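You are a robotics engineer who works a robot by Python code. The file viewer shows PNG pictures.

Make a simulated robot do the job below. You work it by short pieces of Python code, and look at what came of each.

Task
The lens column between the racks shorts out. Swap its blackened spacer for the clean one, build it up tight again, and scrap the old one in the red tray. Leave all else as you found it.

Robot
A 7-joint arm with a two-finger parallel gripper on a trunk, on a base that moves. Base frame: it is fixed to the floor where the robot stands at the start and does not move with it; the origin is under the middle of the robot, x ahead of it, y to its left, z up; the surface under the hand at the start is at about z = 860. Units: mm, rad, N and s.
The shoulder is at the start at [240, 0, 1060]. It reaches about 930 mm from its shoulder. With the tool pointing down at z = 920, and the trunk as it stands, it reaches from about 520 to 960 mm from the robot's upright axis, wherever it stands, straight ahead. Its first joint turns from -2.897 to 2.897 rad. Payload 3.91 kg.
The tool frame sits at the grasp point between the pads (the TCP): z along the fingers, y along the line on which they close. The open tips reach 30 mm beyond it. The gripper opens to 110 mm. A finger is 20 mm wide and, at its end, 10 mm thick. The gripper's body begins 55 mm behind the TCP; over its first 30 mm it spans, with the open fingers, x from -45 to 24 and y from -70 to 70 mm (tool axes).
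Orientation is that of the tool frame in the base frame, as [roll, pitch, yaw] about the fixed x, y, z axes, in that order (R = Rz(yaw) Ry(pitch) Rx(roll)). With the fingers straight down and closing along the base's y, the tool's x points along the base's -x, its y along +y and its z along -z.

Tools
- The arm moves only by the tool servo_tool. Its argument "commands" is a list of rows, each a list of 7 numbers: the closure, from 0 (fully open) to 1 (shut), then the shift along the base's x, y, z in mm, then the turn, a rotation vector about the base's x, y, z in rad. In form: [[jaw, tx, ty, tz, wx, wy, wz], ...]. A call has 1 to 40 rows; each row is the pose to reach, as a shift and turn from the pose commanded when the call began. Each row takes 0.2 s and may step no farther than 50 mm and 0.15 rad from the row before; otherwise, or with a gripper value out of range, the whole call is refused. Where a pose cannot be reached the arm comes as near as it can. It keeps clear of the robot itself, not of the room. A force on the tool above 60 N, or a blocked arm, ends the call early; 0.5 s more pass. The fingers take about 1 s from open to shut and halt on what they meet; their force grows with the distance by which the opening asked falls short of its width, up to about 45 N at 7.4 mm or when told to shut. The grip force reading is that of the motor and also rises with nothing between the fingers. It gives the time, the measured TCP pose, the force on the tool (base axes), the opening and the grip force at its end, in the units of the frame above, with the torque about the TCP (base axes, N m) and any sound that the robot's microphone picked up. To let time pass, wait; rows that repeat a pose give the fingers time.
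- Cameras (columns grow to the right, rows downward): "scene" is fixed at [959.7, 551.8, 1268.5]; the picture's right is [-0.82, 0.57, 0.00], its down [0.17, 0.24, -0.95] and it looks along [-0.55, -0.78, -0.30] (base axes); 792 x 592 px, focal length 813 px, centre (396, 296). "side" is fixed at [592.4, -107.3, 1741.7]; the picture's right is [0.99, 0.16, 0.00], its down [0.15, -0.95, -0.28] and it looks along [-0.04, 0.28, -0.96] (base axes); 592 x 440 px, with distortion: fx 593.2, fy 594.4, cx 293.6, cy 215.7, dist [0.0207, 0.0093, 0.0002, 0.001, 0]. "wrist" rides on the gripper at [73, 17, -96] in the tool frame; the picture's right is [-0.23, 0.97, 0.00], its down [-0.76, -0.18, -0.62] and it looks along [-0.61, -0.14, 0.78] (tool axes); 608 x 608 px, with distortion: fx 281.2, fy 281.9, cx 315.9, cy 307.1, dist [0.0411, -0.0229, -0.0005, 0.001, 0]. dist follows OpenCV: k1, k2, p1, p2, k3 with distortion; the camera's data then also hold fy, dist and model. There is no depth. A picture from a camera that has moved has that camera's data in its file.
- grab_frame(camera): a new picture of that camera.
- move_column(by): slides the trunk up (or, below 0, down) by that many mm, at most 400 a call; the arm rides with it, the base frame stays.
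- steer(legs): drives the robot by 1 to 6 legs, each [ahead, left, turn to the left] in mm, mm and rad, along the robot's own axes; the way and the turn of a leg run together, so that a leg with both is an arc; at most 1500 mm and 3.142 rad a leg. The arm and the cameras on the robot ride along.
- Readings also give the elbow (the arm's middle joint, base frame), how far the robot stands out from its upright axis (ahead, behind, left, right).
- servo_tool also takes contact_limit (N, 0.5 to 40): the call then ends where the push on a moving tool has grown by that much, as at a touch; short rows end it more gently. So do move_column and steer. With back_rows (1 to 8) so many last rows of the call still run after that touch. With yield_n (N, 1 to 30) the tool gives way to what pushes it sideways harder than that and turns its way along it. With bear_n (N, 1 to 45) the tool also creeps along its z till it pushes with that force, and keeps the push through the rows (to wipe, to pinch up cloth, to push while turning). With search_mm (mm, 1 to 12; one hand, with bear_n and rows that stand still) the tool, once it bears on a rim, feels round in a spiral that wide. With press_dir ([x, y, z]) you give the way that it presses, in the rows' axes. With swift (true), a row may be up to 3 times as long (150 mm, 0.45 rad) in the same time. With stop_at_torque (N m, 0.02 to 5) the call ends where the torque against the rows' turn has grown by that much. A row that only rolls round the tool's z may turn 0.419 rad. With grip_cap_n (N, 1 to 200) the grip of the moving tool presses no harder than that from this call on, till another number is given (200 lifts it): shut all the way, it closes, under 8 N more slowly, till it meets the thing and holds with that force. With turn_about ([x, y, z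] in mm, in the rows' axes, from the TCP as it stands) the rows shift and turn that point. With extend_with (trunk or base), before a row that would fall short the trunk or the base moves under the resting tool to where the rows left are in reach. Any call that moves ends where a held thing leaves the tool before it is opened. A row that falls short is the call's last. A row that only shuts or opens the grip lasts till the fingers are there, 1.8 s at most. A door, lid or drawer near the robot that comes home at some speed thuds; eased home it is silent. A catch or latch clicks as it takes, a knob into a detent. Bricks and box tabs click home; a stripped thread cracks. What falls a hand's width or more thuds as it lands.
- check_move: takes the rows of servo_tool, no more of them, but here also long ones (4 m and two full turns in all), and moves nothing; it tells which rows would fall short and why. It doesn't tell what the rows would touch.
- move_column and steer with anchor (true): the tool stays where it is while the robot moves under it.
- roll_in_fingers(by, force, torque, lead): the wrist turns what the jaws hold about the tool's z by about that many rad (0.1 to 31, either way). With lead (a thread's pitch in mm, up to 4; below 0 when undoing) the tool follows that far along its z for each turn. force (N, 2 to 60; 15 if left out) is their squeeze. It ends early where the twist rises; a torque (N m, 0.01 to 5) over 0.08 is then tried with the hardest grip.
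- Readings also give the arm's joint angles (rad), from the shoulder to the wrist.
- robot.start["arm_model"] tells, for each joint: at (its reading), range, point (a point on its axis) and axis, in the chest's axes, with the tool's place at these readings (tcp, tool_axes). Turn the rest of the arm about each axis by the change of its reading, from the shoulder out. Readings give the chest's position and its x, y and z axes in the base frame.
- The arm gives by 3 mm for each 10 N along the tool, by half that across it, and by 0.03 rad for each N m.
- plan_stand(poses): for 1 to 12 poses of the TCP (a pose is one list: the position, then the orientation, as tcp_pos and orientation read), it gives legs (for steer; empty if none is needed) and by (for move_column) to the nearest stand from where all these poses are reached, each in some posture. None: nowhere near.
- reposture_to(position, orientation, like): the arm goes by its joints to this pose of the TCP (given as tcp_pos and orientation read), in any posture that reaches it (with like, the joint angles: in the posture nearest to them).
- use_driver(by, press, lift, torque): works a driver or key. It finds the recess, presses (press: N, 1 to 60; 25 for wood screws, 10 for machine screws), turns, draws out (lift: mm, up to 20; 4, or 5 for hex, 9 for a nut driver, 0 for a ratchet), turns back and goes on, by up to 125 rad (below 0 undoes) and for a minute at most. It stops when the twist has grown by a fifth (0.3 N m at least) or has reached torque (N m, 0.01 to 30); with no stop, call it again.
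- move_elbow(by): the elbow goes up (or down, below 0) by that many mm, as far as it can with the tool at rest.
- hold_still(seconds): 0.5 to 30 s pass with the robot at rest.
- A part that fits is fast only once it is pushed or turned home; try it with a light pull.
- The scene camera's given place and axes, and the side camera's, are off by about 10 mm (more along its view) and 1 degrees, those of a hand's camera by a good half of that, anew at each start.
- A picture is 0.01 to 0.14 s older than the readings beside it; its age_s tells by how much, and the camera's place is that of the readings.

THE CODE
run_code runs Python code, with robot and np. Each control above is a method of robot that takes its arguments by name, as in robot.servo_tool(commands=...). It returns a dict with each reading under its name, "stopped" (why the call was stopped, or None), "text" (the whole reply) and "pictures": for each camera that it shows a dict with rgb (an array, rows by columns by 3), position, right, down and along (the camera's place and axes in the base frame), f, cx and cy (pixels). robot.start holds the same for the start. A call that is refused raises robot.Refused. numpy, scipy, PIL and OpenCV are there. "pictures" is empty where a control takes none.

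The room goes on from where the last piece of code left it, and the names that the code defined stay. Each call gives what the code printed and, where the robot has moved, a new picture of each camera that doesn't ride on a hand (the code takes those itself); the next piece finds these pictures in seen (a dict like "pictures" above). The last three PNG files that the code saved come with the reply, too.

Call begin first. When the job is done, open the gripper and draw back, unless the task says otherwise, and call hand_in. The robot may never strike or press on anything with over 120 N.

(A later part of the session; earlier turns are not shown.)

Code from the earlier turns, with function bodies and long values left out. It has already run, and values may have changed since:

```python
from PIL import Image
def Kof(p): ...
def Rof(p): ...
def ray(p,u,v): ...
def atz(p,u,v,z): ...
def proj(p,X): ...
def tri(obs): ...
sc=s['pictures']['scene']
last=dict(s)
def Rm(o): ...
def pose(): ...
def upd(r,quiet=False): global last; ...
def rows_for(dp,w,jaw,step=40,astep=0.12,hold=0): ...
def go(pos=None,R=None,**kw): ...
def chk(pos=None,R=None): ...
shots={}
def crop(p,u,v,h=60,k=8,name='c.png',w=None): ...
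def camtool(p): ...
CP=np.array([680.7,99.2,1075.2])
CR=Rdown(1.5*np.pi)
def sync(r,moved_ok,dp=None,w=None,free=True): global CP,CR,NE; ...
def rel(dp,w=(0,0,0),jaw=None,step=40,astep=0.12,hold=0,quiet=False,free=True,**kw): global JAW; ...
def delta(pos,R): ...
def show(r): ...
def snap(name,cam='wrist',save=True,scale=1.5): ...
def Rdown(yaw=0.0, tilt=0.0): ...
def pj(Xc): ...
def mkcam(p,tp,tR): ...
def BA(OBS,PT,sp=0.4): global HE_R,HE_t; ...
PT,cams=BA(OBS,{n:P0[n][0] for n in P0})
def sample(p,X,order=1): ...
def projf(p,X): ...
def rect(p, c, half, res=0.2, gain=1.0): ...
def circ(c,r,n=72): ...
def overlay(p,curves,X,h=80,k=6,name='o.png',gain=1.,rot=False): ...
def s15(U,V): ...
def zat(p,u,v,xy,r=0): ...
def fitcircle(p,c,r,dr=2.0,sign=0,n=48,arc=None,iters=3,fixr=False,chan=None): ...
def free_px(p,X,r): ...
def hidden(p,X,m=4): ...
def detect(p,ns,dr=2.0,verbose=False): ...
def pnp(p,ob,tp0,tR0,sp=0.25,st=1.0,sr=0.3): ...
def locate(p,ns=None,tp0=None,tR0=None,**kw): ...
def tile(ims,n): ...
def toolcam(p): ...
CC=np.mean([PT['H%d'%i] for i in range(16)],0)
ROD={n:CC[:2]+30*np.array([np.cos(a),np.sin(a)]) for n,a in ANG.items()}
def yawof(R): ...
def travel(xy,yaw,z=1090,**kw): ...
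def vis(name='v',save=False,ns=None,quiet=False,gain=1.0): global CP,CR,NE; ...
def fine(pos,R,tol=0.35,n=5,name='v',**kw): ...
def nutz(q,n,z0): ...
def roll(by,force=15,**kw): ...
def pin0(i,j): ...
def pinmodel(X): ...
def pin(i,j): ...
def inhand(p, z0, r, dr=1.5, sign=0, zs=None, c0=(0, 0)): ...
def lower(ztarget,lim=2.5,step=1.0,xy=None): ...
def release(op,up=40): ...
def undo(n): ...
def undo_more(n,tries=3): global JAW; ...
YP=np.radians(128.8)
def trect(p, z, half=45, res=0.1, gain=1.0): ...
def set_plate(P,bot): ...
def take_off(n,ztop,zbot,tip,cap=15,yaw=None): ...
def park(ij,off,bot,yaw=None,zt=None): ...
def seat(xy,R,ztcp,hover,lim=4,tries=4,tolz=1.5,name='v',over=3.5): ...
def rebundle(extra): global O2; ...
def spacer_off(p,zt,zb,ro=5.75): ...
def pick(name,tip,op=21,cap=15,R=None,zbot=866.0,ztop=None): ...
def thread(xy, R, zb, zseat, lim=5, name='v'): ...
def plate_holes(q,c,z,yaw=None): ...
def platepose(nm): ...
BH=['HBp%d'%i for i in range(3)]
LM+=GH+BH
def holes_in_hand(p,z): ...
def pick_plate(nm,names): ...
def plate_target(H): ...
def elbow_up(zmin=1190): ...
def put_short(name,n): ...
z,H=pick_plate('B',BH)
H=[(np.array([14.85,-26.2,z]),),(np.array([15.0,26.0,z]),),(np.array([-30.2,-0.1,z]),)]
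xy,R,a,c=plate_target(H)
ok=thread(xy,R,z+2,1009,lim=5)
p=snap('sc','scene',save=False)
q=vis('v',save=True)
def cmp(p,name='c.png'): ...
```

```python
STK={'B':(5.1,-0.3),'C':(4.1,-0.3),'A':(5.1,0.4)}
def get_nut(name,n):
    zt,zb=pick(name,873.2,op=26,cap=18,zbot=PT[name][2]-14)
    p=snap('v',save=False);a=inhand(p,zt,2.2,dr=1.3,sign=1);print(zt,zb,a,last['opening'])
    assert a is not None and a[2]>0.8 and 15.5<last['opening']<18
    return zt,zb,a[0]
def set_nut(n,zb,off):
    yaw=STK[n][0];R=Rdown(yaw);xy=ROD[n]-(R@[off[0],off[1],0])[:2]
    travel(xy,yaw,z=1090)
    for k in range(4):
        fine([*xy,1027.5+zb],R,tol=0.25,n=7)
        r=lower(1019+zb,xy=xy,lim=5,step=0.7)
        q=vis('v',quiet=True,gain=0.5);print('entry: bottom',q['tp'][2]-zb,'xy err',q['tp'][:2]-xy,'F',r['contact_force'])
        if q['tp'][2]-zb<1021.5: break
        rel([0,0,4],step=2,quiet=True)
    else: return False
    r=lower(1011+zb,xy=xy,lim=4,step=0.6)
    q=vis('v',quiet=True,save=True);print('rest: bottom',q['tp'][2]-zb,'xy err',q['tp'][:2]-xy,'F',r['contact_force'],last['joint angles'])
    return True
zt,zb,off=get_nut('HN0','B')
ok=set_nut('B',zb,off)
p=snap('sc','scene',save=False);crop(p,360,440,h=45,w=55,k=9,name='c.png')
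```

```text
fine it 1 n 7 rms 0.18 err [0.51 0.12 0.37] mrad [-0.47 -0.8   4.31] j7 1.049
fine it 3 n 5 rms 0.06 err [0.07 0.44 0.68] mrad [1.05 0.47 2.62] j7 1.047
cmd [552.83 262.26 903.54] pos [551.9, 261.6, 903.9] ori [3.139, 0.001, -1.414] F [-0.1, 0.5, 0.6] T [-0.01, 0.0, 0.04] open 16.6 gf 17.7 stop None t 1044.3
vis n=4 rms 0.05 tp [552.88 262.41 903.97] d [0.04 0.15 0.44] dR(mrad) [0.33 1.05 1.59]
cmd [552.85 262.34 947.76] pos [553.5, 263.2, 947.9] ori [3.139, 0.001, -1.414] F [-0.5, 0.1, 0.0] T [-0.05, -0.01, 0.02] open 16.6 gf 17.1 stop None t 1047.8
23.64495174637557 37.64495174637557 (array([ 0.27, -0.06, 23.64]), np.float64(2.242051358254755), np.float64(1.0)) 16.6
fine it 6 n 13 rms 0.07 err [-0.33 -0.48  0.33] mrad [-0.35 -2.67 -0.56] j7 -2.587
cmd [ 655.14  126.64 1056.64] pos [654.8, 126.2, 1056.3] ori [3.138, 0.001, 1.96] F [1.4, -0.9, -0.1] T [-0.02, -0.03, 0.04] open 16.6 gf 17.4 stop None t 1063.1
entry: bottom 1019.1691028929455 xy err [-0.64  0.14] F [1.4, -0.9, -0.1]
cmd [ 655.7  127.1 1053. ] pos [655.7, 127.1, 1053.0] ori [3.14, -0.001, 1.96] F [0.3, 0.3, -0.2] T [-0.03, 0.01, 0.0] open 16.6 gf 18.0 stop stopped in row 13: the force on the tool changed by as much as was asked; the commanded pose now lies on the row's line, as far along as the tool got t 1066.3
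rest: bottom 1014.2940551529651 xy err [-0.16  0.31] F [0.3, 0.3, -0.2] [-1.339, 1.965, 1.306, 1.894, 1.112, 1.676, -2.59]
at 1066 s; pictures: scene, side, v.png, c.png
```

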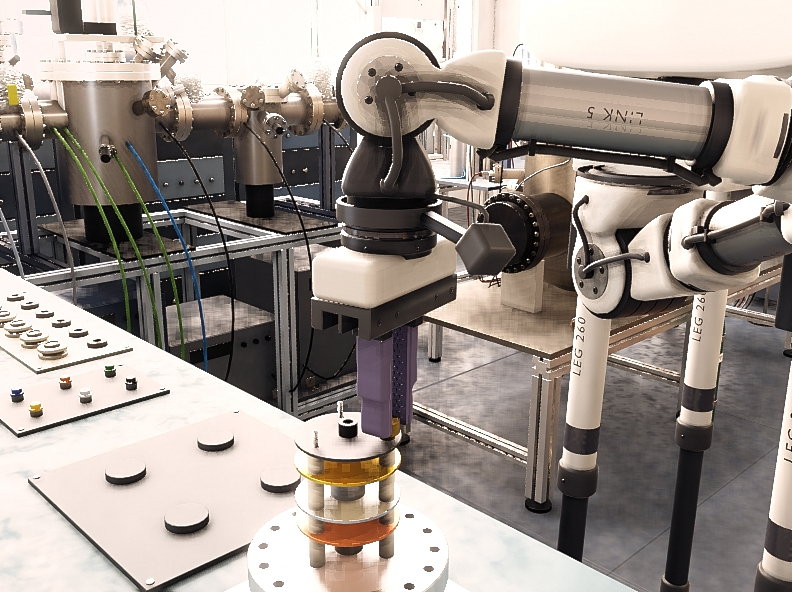

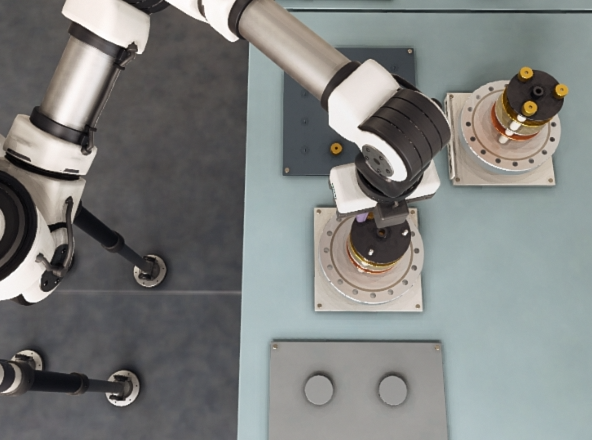

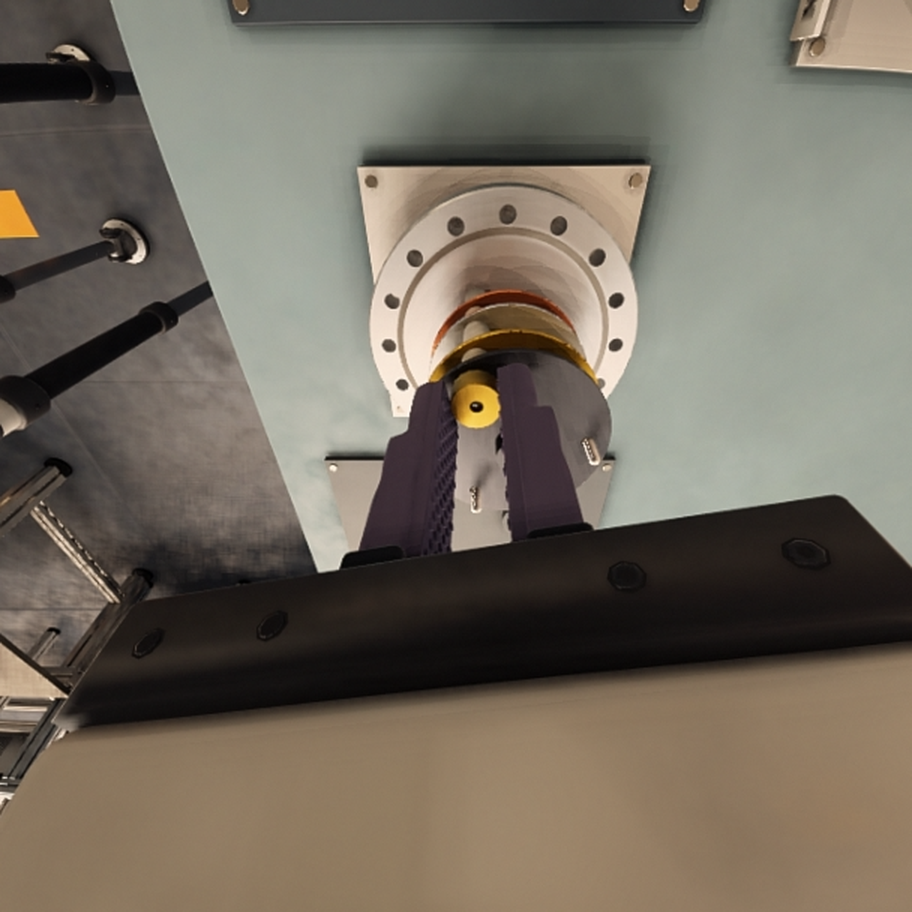

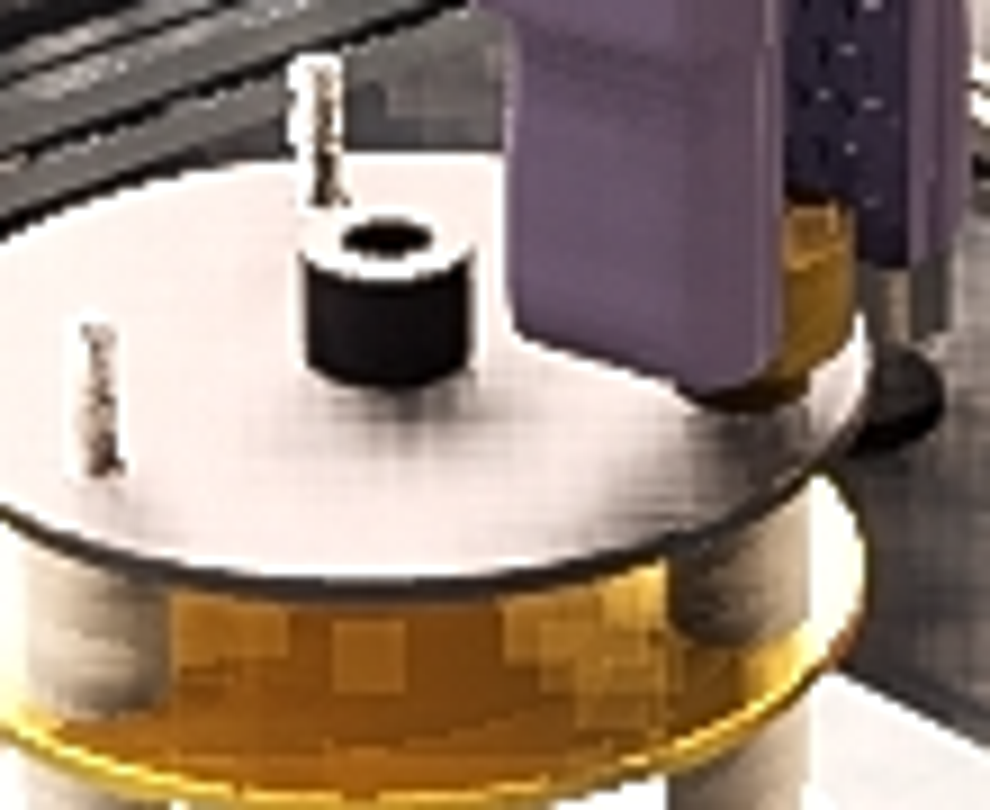

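```python
def yawof(R):
    y=np.arctan2(-R[1,0],-R[0,0])
    if R is CR:
        ref=2.45-last['joint angles'][6];return y+2*np.pi*np.round((ref-y)/(2*np.pi))
    return y%(2*np.pi)
def turn(a,tq=0.13,part=1.8,astep=0.15,xy=None):
    done=0;n=int(np.ceil(abs(a)/part))
    for i in range(n):
        y0=yawof(CR);d=a/n
        dxy=np.zeros(2) if xy is None else xy-CP[:2]
        r=rel([dxy[0],dxy[1],0.7*d/2/np.pi],[0,0,d],astep=astep,hold=2,quiet=True,free=False,stop_at_torque=tq)
        done+=yawof(CR)-y0
        print('  turned %.2f'%done,'F',r['contact_force'],'T',r['ft_torque'],'z',r['tcp_pos'][2],r['stopped'] or '')
        if r['stopped']: return done,True
    return done,False
def pulltest(d=2.5):
    rel([0,0,d],step=0.7,hold=4,quiet=True,free=False);f=last.get('mean force',last['contact_force']);print('pull',f)
    rel([0,0,-d],step=0.7,hold=1,quiet=True,free=False);return f[2]
rel([0,0,-1.0],hold=3,free=False)
TOT={'B':0,'C':0,'A':0}
d,st=turn(STK['B'][1]-yawof(CR));TOT['B']+=d
rel([0,0,1.0],hold=3,free=False)
pulltest(1.8);q=vis('v',gain=0);print(q['tp'][2]-zb)
```

```text
cmd [ 654.99  126.95 1050.94] pos [655.7, 127.1, 1053.0] ori [3.14, -0.001, 1.96] F [0.6, 0.1, 1.7] T [0.03, -0.02, -0.02] open 16.6 gf 17.4 stop None t 1067.1
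  turned -1.80 F [0.4, 1.0, 3.0] T [0.0, -0.04, 0.04] z 1052.6 
  turned -3.60 F [1.8, 1.8, 3.4] T [0.06, -0.08, 0.03] z 1051.1 
  turned -5.40 F [0.3, -0.1, -1.2] T [0.01, -0.02, -0.04] z 1050.8 
cmd [ 654.99  126.95 1051.34] pos [655.7, 125.6, 1050.8] ori [3.137, 0.004, 2.842] F [-0.3, 0.5, -0.1] T [0.02, 0.04, -0.03] open 16.6 gf 17.5 stop None t 1076.7
pull [1.61, -1.33, -5.57]
vis n=20 rms 0.12 tp [ 654.82  126.95 1051.  ] d [-0.17  0.   -0.34] dR(mrad) [ 1.86 -2.28 -0.13]
1013.3539964831087
at 1079 s; pictures: scene, side
```

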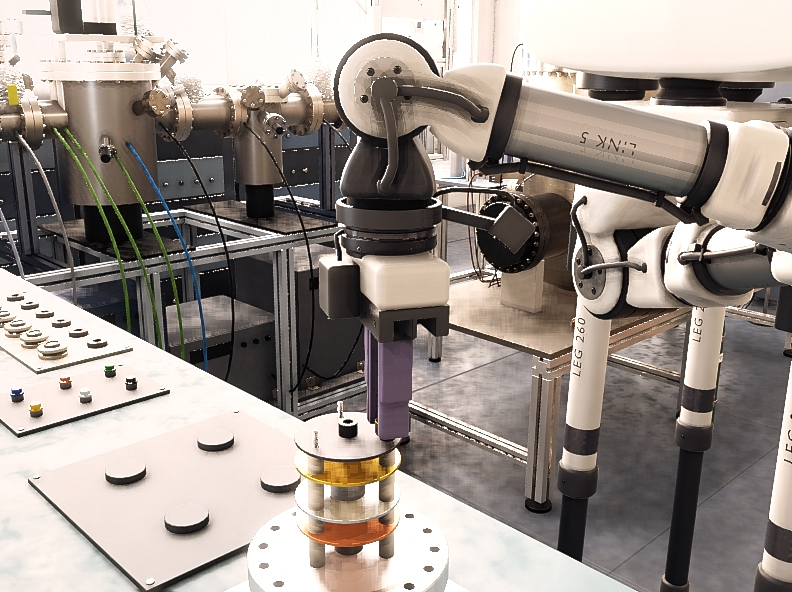

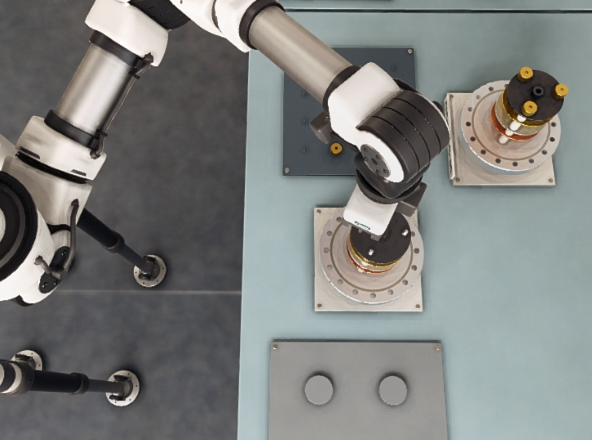

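```python
def regrip(n,yaw,tip=1018.5,cap=20,opened=False):
    if not opened:
        rel([0,0,0],jaw=1-23.5/110,hold=3,quiet=True,free=False)
        go([*ROD[n],1061],None,step=3,quiet=True)
        y0=yawof(CR);k=int(np.ceil(abs(yaw-y0)/2.8))
        for i in range(k): rel([0,0,0],[0,0,(yaw-y0)/k],astep=0.35,quiet=True)
    else:
        travel(ROD[n],yaw,z=1075,jaw=1-24/110)
    fine([*ROD[n],1061],Rdown(yaw),n=2,tol=0.5)
    r=go([*ROD[n],tip+30],Rdown(yaw),step=3,contact_limit=4,quiet=True);assert r['stopped'] is None
    fine([*ROD[n],tip+30],Rdown(yaw),n=3,tol=0.4)
    r=rel([0,0,0],jaw=1,hold=3,grip_cap_n=cap,free=False,quiet=True);print('  grip',r['opening'],r['gripper_force'],r['contact_force'])
def stroke(n,tq=0.13,**kw):
    regrip(n,STK[n][0],**kw)
    d,st=turn(STK[n][1]-yawof(CR),tq=tq);TOT[n]+=d;print(n,'total',TOT[n]);return st
def letgo(n):
    rel([0,0,0],jaw=1-23.5/110,hold=3,quiet=True,free=False)
    go([*ROD[n],1075],None,step=4,quiet=True)
for i in range(2):
    st=stroke('B',tip=1020)
    if st: break
if not st:
    letgo('B');p=snap('sc','scene',save=False);cmp(p)
```

```text
fine it 0 n 13 rms 0.07 err [ 0.25 -0.21 -0.52] mrad [ 0.64 -3.12 -1.09] j7 -2.574
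fine it 0 n 13 rms 0.08 err [0.   0.36 0.58] mrad [ 2.81 -0.07 -1.14] j7 -2.578
  grip 17.1 16.9 [-2.6, -2.7, 0.5]
  turned -1.80 F [-1.2, 0.6, 0.5] T [-0.02, 0.0, 0.01] z 1050.3 
  turned -3.60 F [1.7, 1.8, 3.3] T [0.01, 0.0, 0.02] z 1050.0 
  turned -5.40 F [0.2, -0.7, -0.4] T [0.05, -0.04, -0.01] z 1049.8 
B total -10.798615151785821
fine it 1 n 13 rms 0.06 err [ 0.03 -0.8  -0.54] mrad [-1.5   0.86  2.97] j7 -2.588
fine it 2 n 13 rms 0.08 err [-0.49 -0.71 -0.6 ] mrad [-0.94  0.23 -6.21] j7 -2.587
  grip 17.1 17.3 [-0.1, 0.1, 0.4]
  turned -1.80 F [-1.0, -0.8, 0.2] T [0.0, 0.0, 0.04] z 1049.0 
  turned -3.60 F [0.7, 0.4, 0.1] T [0.05, -0.01, -0.04] z 1048.9 
  turned -5.40 F [2.5, 4.0, 0.2] T [0.05, -0.03, 0.01] z 1048.7 
B total -16.19550954585344
black shift px -1.60 corr 0.99
gold shift px -1.10 corr 0.97
silver shift px -0.45 corr 0.91
copper shift px -0.15 corr 0.93
at 1122 s; pictures: scene, side, c.png
```

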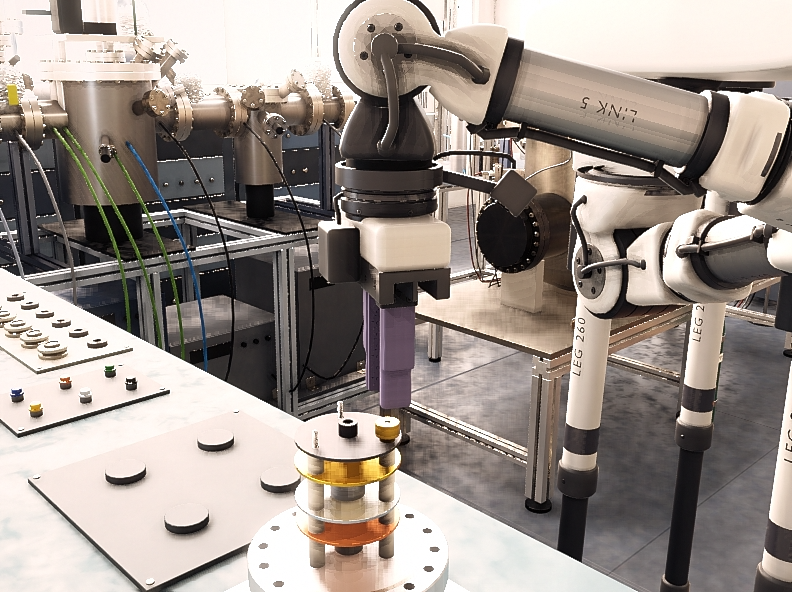

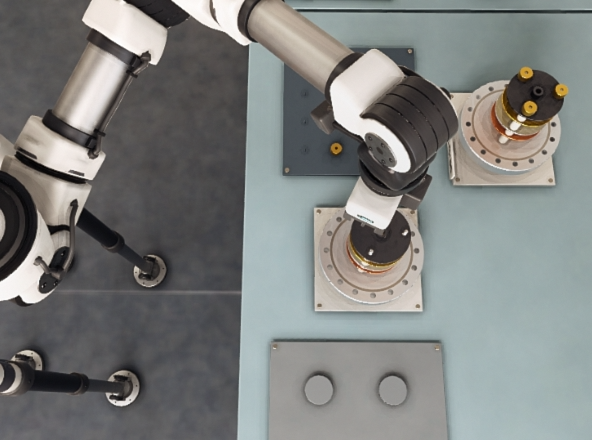

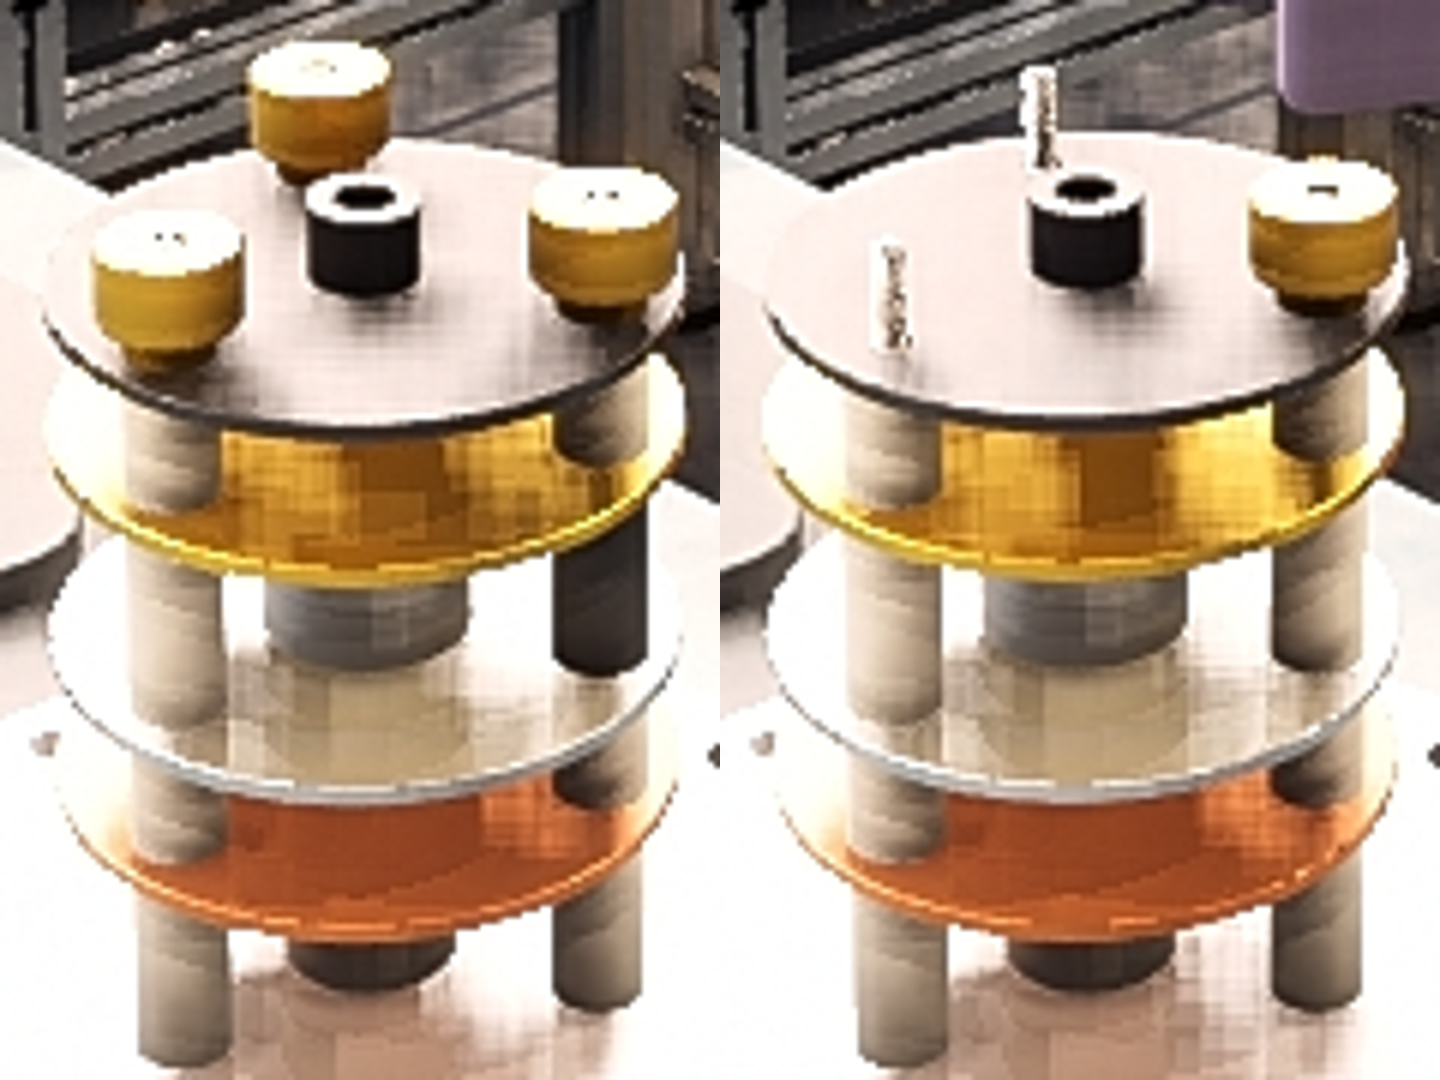

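```python
def start_nut(name,n):
    zt,zb,off=get_nut(name,n)
    assert set_nut(n,zb,off)
    assert abs(cams['v']['tp'][2]-zb-1014.3)<1.2
    rel([0,0,-1.0],hold=3,free=False,quiet=True)
    d,st=turn(STK[n][1]-yawof(CR));TOT[n]+=d
    rel([0,0,0.9],hold=3,free=False,quiet=True)
    f=pulltest(1.8);q=vis('v',gain=0);print('bottom',q['tp'][2]-zb)
    return f<-2.5 and not st
ok=start_nut('HN1','A');print(ok)
if ok:
    for i in range(2):
        st=stroke('A',tip=1020)
        if st: break
    if not st:
        letgo('A');p=snap('sc','scene',save=False);cmp(p)
```

```text
fine it 1 n 6 rms 0.07 err [0.29 0.66 0.6 ] mrad [-3.14 -2.98  3.38] j7 1.079
fine it 3 n 5 rms 0.08 err [ 0.22  0.06 -0.16] mrad [ 1.46  0.04 -2.49] j7 1.075
cmd [602.86 269.35 903.12] pos [603.2, 269.6, 903.0] ori [3.14, 0.003, -1.419] F [-0.3, -0.3, -0.2] T [-0.01, -0.02, 0.02] open 16.8 gf 16.9 stop None t 1135.0
vis n=4 rms 0.04 tp [602.88 269.29 903.19] d [ 0.02 -0.06  0.07] dR(mrad) [ 1.11  0.99 -0.45]
cmd [602.87 269.32 947.16] pos [602.3, 270.4, 945.9] ori [3.14, 0.003, -1.419] F [0.4, 0.3, -0.5] T [0.02, 0.0, -0.01] open 16.8 gf 17.3 stop None t 1138.5
22.840664707454835 36.840664707454835 (array([-0.05, -0.07, 22.84]), np.float64(2.269419911308681), np.float64(1.0)) 16.8
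fine it 6 n 11 rms 0.08 err [ 0.37 -0.93 -0.39] mrad [ 4.03  1.28 -1.33] j7 -2.697
cmd [ 662.98   75.59 1055.84] pos [661.7, 76.9, 1056.1] ori [-3.141, -0.004, 1.956] F [-0.6, -0.7, -0.4] T [0.01, 0.05, -0.01] open 16.8 gf 17.2 stop None t 1153.3
entry: bottom 1019.237935746999 xy err [-0.19  0.4 ] F [-0.6, -0.7, -0.4]
cmd [ 663.8   75.6 1049.7] pos [663.8, 75.6, 1049.7] ori [-3.141, -0.005, 1.959] F [-0.7, 0.3, 1.3] T [0.03, -0.01, -0.01] open 16.8 gf 17.3 stop stopped in row 13: the force on the tool changed by as much as was asked; the commanded pose now lies on the row's line, as far along as the tool got t 1156.3
rest: bottom 1014.4414173189805 xy err [0.07 0.05] F [-0.7, 0.3, 1.3] [-1.236, 2.002, 1.325, 1.908, 1.086, 1.644, -2.702]
  turned -1.57 F [0.9, 0.0, 2.9] T [-0.01, -0.06, 0.01] z 1049.4 
  turned -3.13 F [1.5, 1.9, 2.3] T [0.01, 0.02, 0.05] z 1049.2 
  turned -4.70 F [0.1, 0.0, 3.6] T [0.01, 0.02, 0.04] z 1050.6 
pull [-2.46, 1.08, -4.7]
vis n=21 rms 0.17 tp [ 662.97   75.67 1050.24] d [-0.09  0.03 -0.42] dR(mrad) [ 0.43 -2.99  5.68]
bottom 1013.4027675410714
True
fine it 1 n 12 rms 0.07 err [0.75 0.2  0.09] mrad [-8.21 -0.15  3.29] j7 -2.709
fine it 2 n 11 rms 0.06 err [-0.35 -0.44  0.5 ] mrad [-5.7   5.04 -2.04] j7 -2.71
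  grip 17.0 17.0 [3.0, -1.3, 0.4]
  turned -1.57 F [2.5, -0.6, 0.4] T [-0.04, -0.13, 0.01] z 1049.9 
  turned -3.13 F [1.1, 2.5, 0.0] T [0.06, -0.05, 0.01] z 1049.6 
  turned -4.70 F [1.6, 2.4, 0.3] T [0.08, -0.04, -0.03] z 1049.9 
A total -9.398564514881237
fine it 1 n 12 rms 0.08 err [-0.14  0.16 -0.02] mrad [-2.29 -1.98 -0.07] j7 -2.705
fine it 0 n 11 rms 0.10 err [ 0.04  0.19 -0.45] mrad [-2.18 -1.78  0.15] j7 -2.71
  grip 17.0 16.7 [0.5, -1.2, -0.2]
  turned -1.57 F [-1.0, 0.2, -2.7] T [0.0, 0.02, 0.02] z 1049.7 
  turned -3.13 F [1.0, 0.6, 2.1] T [-0.03, 0.04, -0.01] z 1049.7 
  turned -4.70 F [4.7, 0.7, -0.6] T [0.0, -0.14, 0.01] z 1049.4 
A total -14.098685196410043
black shift px -1.60 corr 0.99
gold shift px -1.05 corr 0.96
silver shift px -0.45 corr 0.91
copper shift px -0.20 corr 0.93
at 1212 s; pictures: scene, side, v.png, c.png
```

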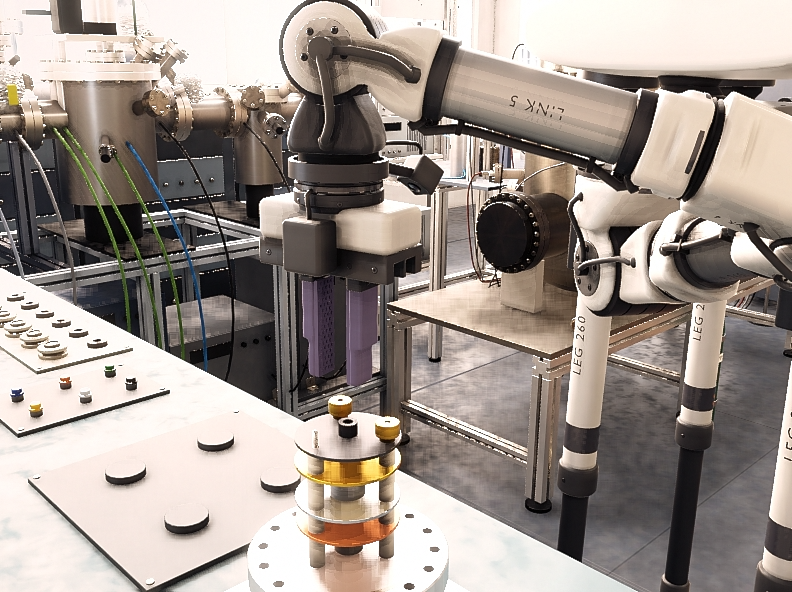

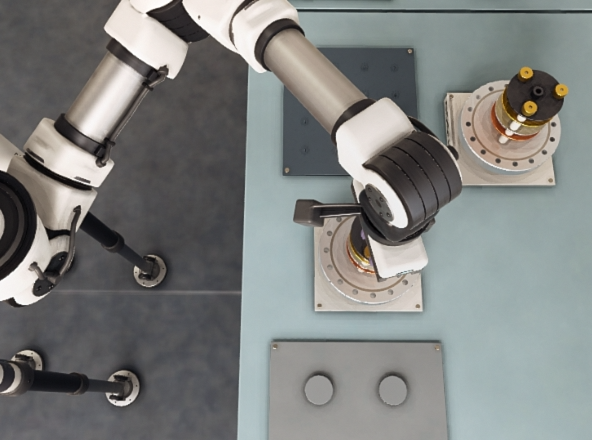

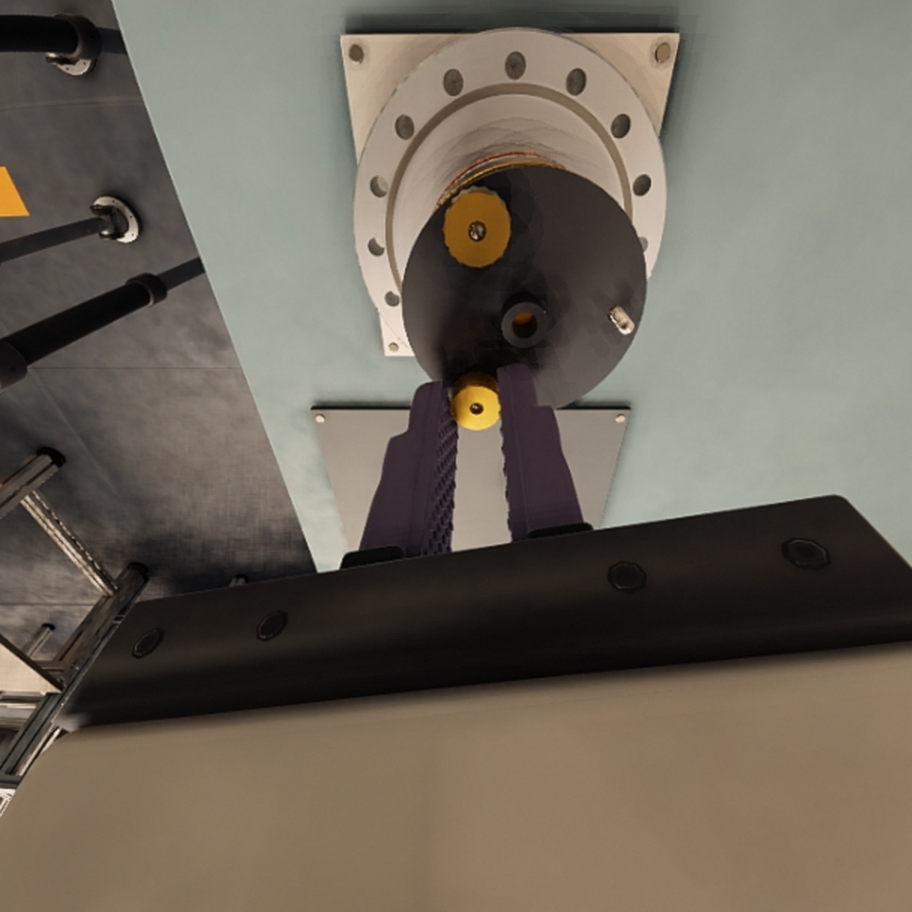

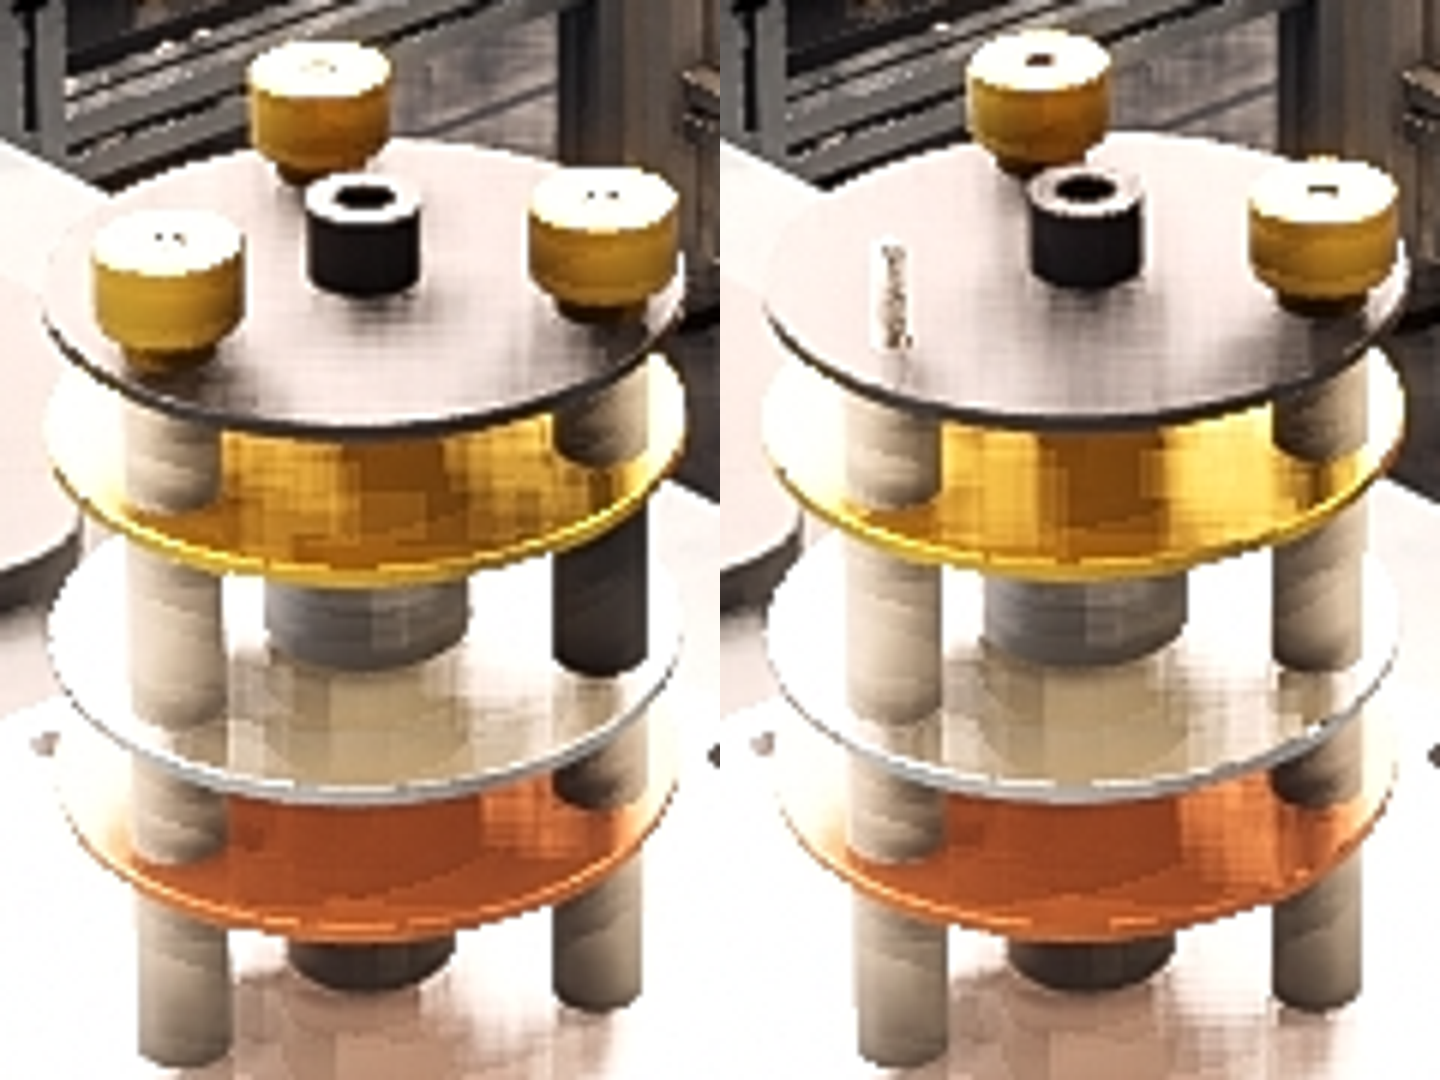

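```python
ok=start_nut('HN2','C');print(ok)
if ok:
    for i in range(3):
        st=stroke('C',tip=1020)
        if st: break
    if not st:
        letgo('C');go([CP[0],CP[1],1090],None,quiet=True);p=snap('sc','scene',save=False);cmp(p)
```

```text
fine it 1 n 5 rms 0.11 err [0.47 0.42 0.18] mrad [-3.08 -4.49  2.15] j7 1.122
fine it 3 n 4 rms 0.09 err [ 0.45 -0.98 -0.07] mrad [1.07 2.87 0.23] j7 1.112
cmd [652.11 276.96 903.17] pos [652.6, 276.5, 903.5] ori [3.138, 0.0, -1.416] F [0.5, 0.2, -0.2] T [0.01, 0.02, -0.02] open 16.8 gf 17.1 stop None t 1223.2
vis n=3 rms 0.07 tp [652.32 276.51 903.18] d [ 0.21 -0.45  0.01] dR(mrad) [ 0.23  1.65 -0.31]
cmd [652.22 276.74 947.17] pos [651.2, 276.8, 947.4] ori [3.138, 0.0, -1.416] F [0.2, -0.5, 1.2] T [-0.01, -0.03, 0.0] open 16.8 gf 17.9 stop None t 1226.5
22.809211023781586 36.809211023781586 (array([-1.18, -0.06, 22.81]), np.float64(2.2970564002995304), np.float64(1.0)) 16.8
fine it 6 n 14 rms 0.07 err [ 0.87  0.19 -0.82] mrad [-2.72 -2.07  3.92] j7 -1.578
cmd [ 704.16  109.01 1055.81] pos [703.9, 108.4, 1056.9] ori [3.137, 0.002, 0.964] F [-0.2, -0.2, -0.1] T [-0.02, 0.02, -0.02] open 16.8 gf 17.2 stop None t 1238.5
entry: bottom 1019.7131467302996 xy err [-0.48 -0.1 ] F [-0.2, -0.2, -0.1]
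cmd [ 704.5  109.  1051.5] pos [704.5, 109.0, 1051.5] ori [3.137, 0.002, 0.964] F [0.2, 0.7, 0.5] T [0.03, 0.02, -0.01] open 16.8 gf 17.6 stop stopped in row 12: the force on the tool changed by as much as was asked; the commanded pose now lies on the row's line, as far along as the tool got t 1241.5
rest: bottom 1014.3459596240949 xy err [0.21 0.12] F [0.2, 0.7, 0.5] [-1.187, 1.974, 1.379, 1.747, 1.136, 1.672, -1.585]
  turned -1.47 F [0.7, -3.0, 1.5] T [-0.09, 0.0, 0.03] z 1050.7 
  turned -2.94 F [-3.6, -2.5, 2.3] T [-0.08, 0.08, 0.0] z 1050.4 
  turned -4.40 F [-5.3, -2.3, 1.3] T [-0.07, 0.11, 0.04] z 1050.6 
pull [-4.35, -1.19, -4.47]
vis n=15 rms 0.11 tp [ 703.09  108.32 1050.6 ] d [-1.28 -0.81  0.03] dR(mrad) [-2.54  6.39 -6.07]
bottom 1013.789704128991
True
fine it 1 n 16 rms 0.10 err [ 0.35 -0.98 -0.41] mrad [0.79 0.28 2.86] j7 -1.581
fine it 2 n 15 rms 0.08 err [-0.39 -0.47 -0.16] mrad [0.54 0.31 1.7 ] j7 -1.587
  grip 17.1 17.3 [0.0, -0.3, 0.4]
  turned -1.47 F [-2.3, 2.0, 0.3] T [0.0, 0.08, 0.01] z 1049.7 
  turned -2.93 F [1.2, 0.7, 0.4] T [0.06, 0.02, -0.02] z 1049.6 
  turned -4.40 F [2.7, -0.3, -0.4] T [-0.11, -0.09, 0.0] z 1049.3 
C total -8.804983852120454
fine it 1 n 15 rms 0.09 err [-0.29  1.02 -0.46] mrad [-0.39  1.14 -4.13] j7 -1.573
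fine it 2 n 15 rms 0.08 err [0.31 0.42 0.02] mrad [0.11 0.98 4.72] j7 -1.588
  grip 17.2 17.0 [-0.6, 0.7, 0.3]
  turned -1.47 F [2.2, 2.7, 0.2] T [0.02, -0.04, 0.02] z 1049.4 
  turned -2.93 F [-0.4, 0.3, 0.3] T [0.0, 0.05, -0.03] z 1049.1 
  turned -4.40 F [-1.2, 3.4, 0.2] T [0.04, 0.06, -0.01] z 1049.0 
C total -13.207343124782724
fine it 1 n 15 rms 0.08 err [-0.06 -0.83 -0.29] mrad [ 0.28 -2.82  1.9 ] j7 -1.583
fine it 2 n 14 rms 0.12 err [ 0.1  -0.05  0.66] mrad [-0.87 -2.    2.21] j7 -1.587
  grip 16.8 17.8 [-0.6, 0.3, 0.0]
  turned -1.47 F [-2.1, -1.9, -0.2] T [0.01, 0.01, 0.02] z 1050.1 
  turned -2.93 F [-0.4, 0.4, -0.6] T [0.0, 0.03, -0.04] z 1049.9 
  turned -4.40 F [1.4, 0.1, 1.2] T [-0.04, 0.01, -0.01] z 1049.7 
C total -17.608450529721743
black shift px -1.60 corr 0.98
gold shift px -1.10 corr 0.94
silver shift px -0.35 corr 0.93
copper shift px -0.10 corr 0.90
at 1314 s; pictures: scene, side, v.png, c.png
```

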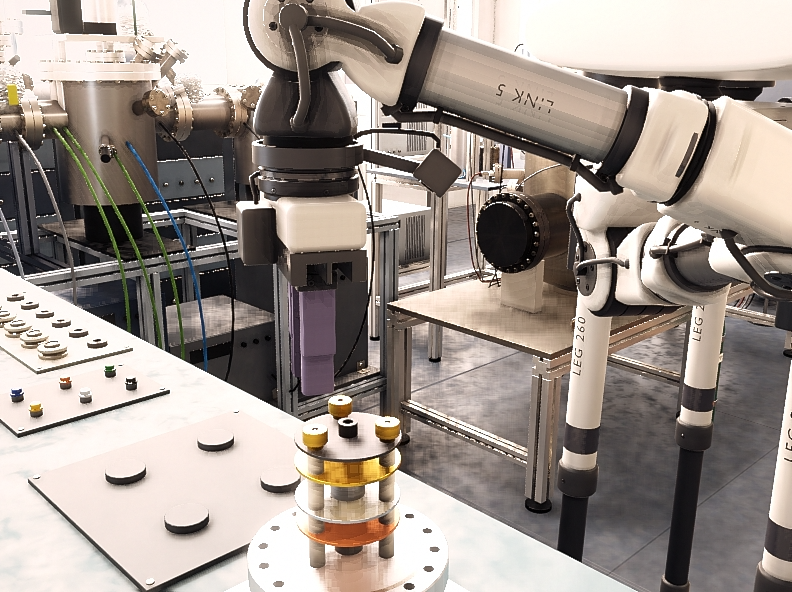

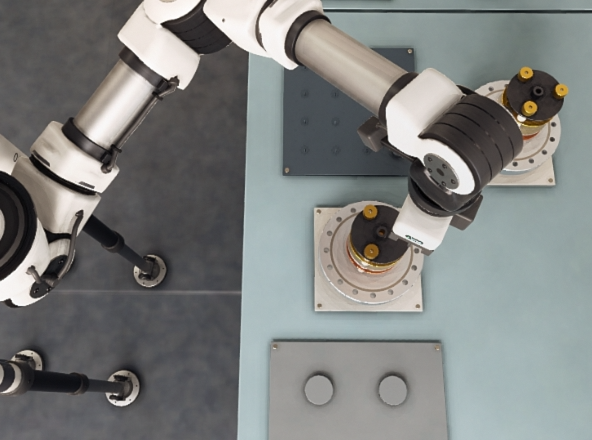

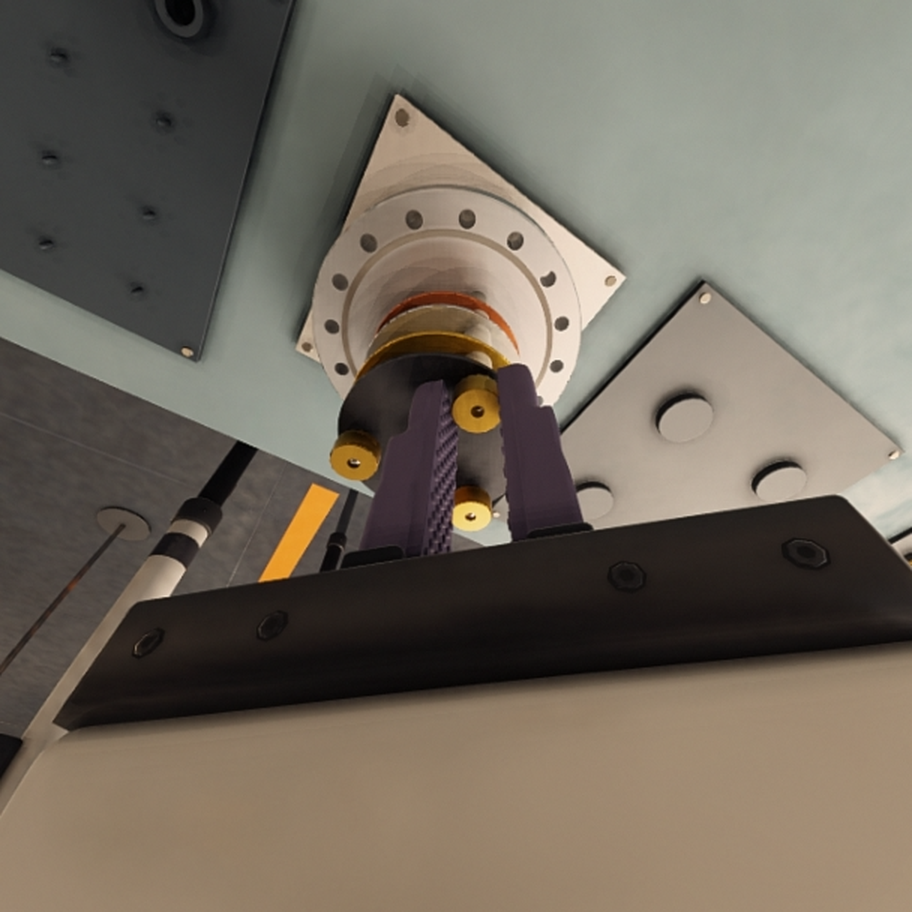

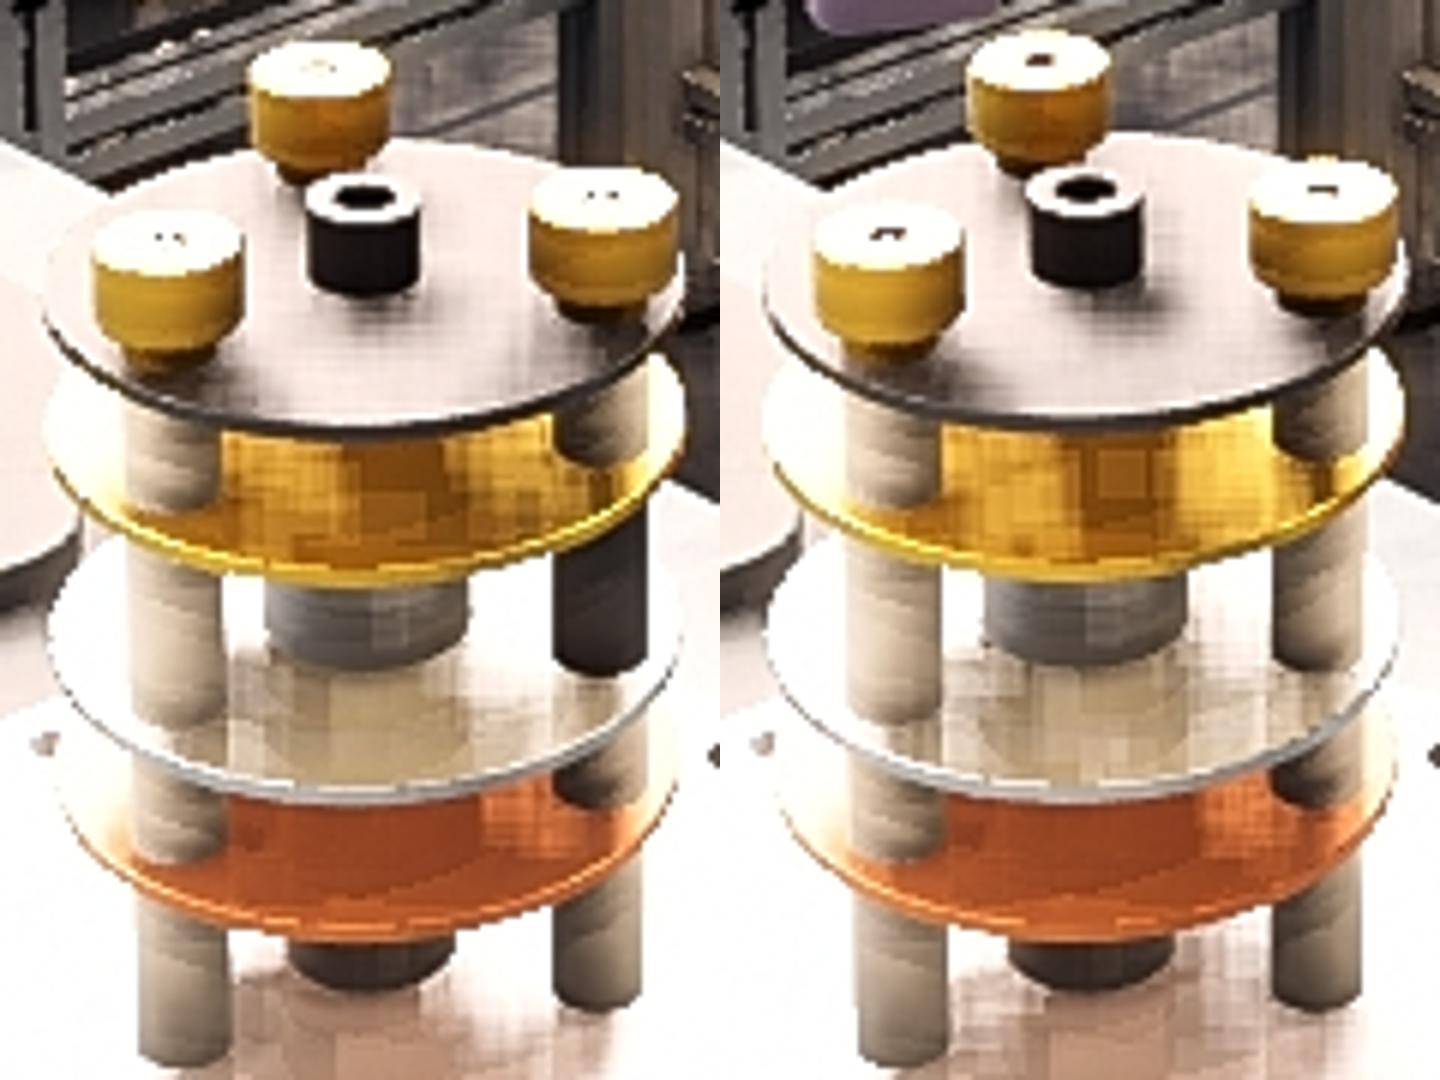

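```python
def slowstroke(n,tq=0.12,cap=30,tip=1017.5,opened=True):
    regrip(n,STK[n][0],tip=tip,cap=cap,opened=opened)
    d,st=turn(STK[n][1]-yawof(CR),tq=tq,part=1.2,astep=0.08);TOT[n]+=d;print(n,'total',TOT[n],'yaw',yawof(CR));return st
for n in 'CAB':
    st=slowstroke(n)
    if st: break
    letgo(n)
if not st:
    go([CP[0],CP[1],1090],None,quiet=True)
p=snap('sc','scene',save=False);cmp(p)
```

```text
fine it 1 n 15 rms 0.08 err [-0.17  0.23 -0.17] mrad [ 0.55  3.75 -2.56] j7 -1.578
fine it 2 n 15 rms 0.10 err [ 0.57  0.79 -0.68] mrad [0.62 4.24 5.94] j7 -1.592
  grip 16.9 25.6 [0.0, 0.1, 0.3]
  turned -1.10 F [-2.2, 2.5, -0.1] T [0.01, 0.04, 0.02] z 1047.1 
  turned -2.20 F [-0.1, -0.3, 0.0] T [0.02, 0.02, 0.01] z 1045.7 
  turned -3.30 F [-4.3, -1.5, 0.1] T [-0.09, 0.09, 0.02] z 1046.7 
  turned -4.40 F [-3.7, 1.5, 0.0] T [0.02, 0.11, 0.04] z 1046.0 
C total -22.011421890185883 yaw -0.2999999999999996
fine it 1 n 12 rms 0.09 err [-0.06  0.22 -0.32] mrad [-2.86 -0.27  1.15] j7 -2.7
fine it 2 n 11 rms 0.10 err [-0.03 -0.05 -0.48] mrad [-2.28 -0.15  0.86] j7 -2.712
  grip 16.8 25.9 [-0.4, 0.6, 0.4]
  turned -1.18 F [-2.6, 2.1, 0.5] T [0.0, 0.01, 0.02] z 1046.6 
  turned -2.35 F [-0.2, 3.6, -0.3] T [0.0, 0.02, -0.01] z 1046.5 
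  turned -3.53 F [-0.5, 4.4, 0.3] T [0.06, -0.03, 0.0] z 1046.3 
  turned -4.70 F [1.8, 2.2, 0.0] T [0.05, 0.02, 0.01] z 1046.2 
A total -18.79911654498011 yaw 0.4000000000000011
fine it 1 n 13 rms 0.06 err [-0.55  0.1   0.39] mrad [ 1.72 -0.87 -3.93] j7 -2.587
fine it 2 n 13 rms 0.08 err [-0.26  0.3  -0.18] mrad [ 1.51 -1.14  5.59] j7 -2.599
  grip 17.2 26.6 [1.8, 1.9, 0.5]
  turned -1.08 F [2.5, 1.9, -0.1] T [0.02, 0.01, -0.02] z 1045.7 
  turned -2.16 F [0.2, 0.4, -0.6] T [-0.03, 0.04, -0.03] z 1045.6 
  turned -3.24 F [1.7, 3.1, 0.9] T [0.0, -0.03, 0.02] z 1045.5 
  turned -4.32 F [0.0, 0.4, 0.1] T [-0.02, -0.06, -0.02] z 1045.4 
  turned -5.40 F [0.4, 1.3, -0.1] T [-0.01, -0.01, 0.0] z 1045.7 
B total -21.598304084869447 yaw -0.2999999999999993
black shift px -0.45 corr 0.95
gold shift px -0.30 corr 0.94
silver shift px -0.05 corr 0.99
copper shift px -0.00 corr 0.99
at 1414 s; pictures: scene, side, c.png
```

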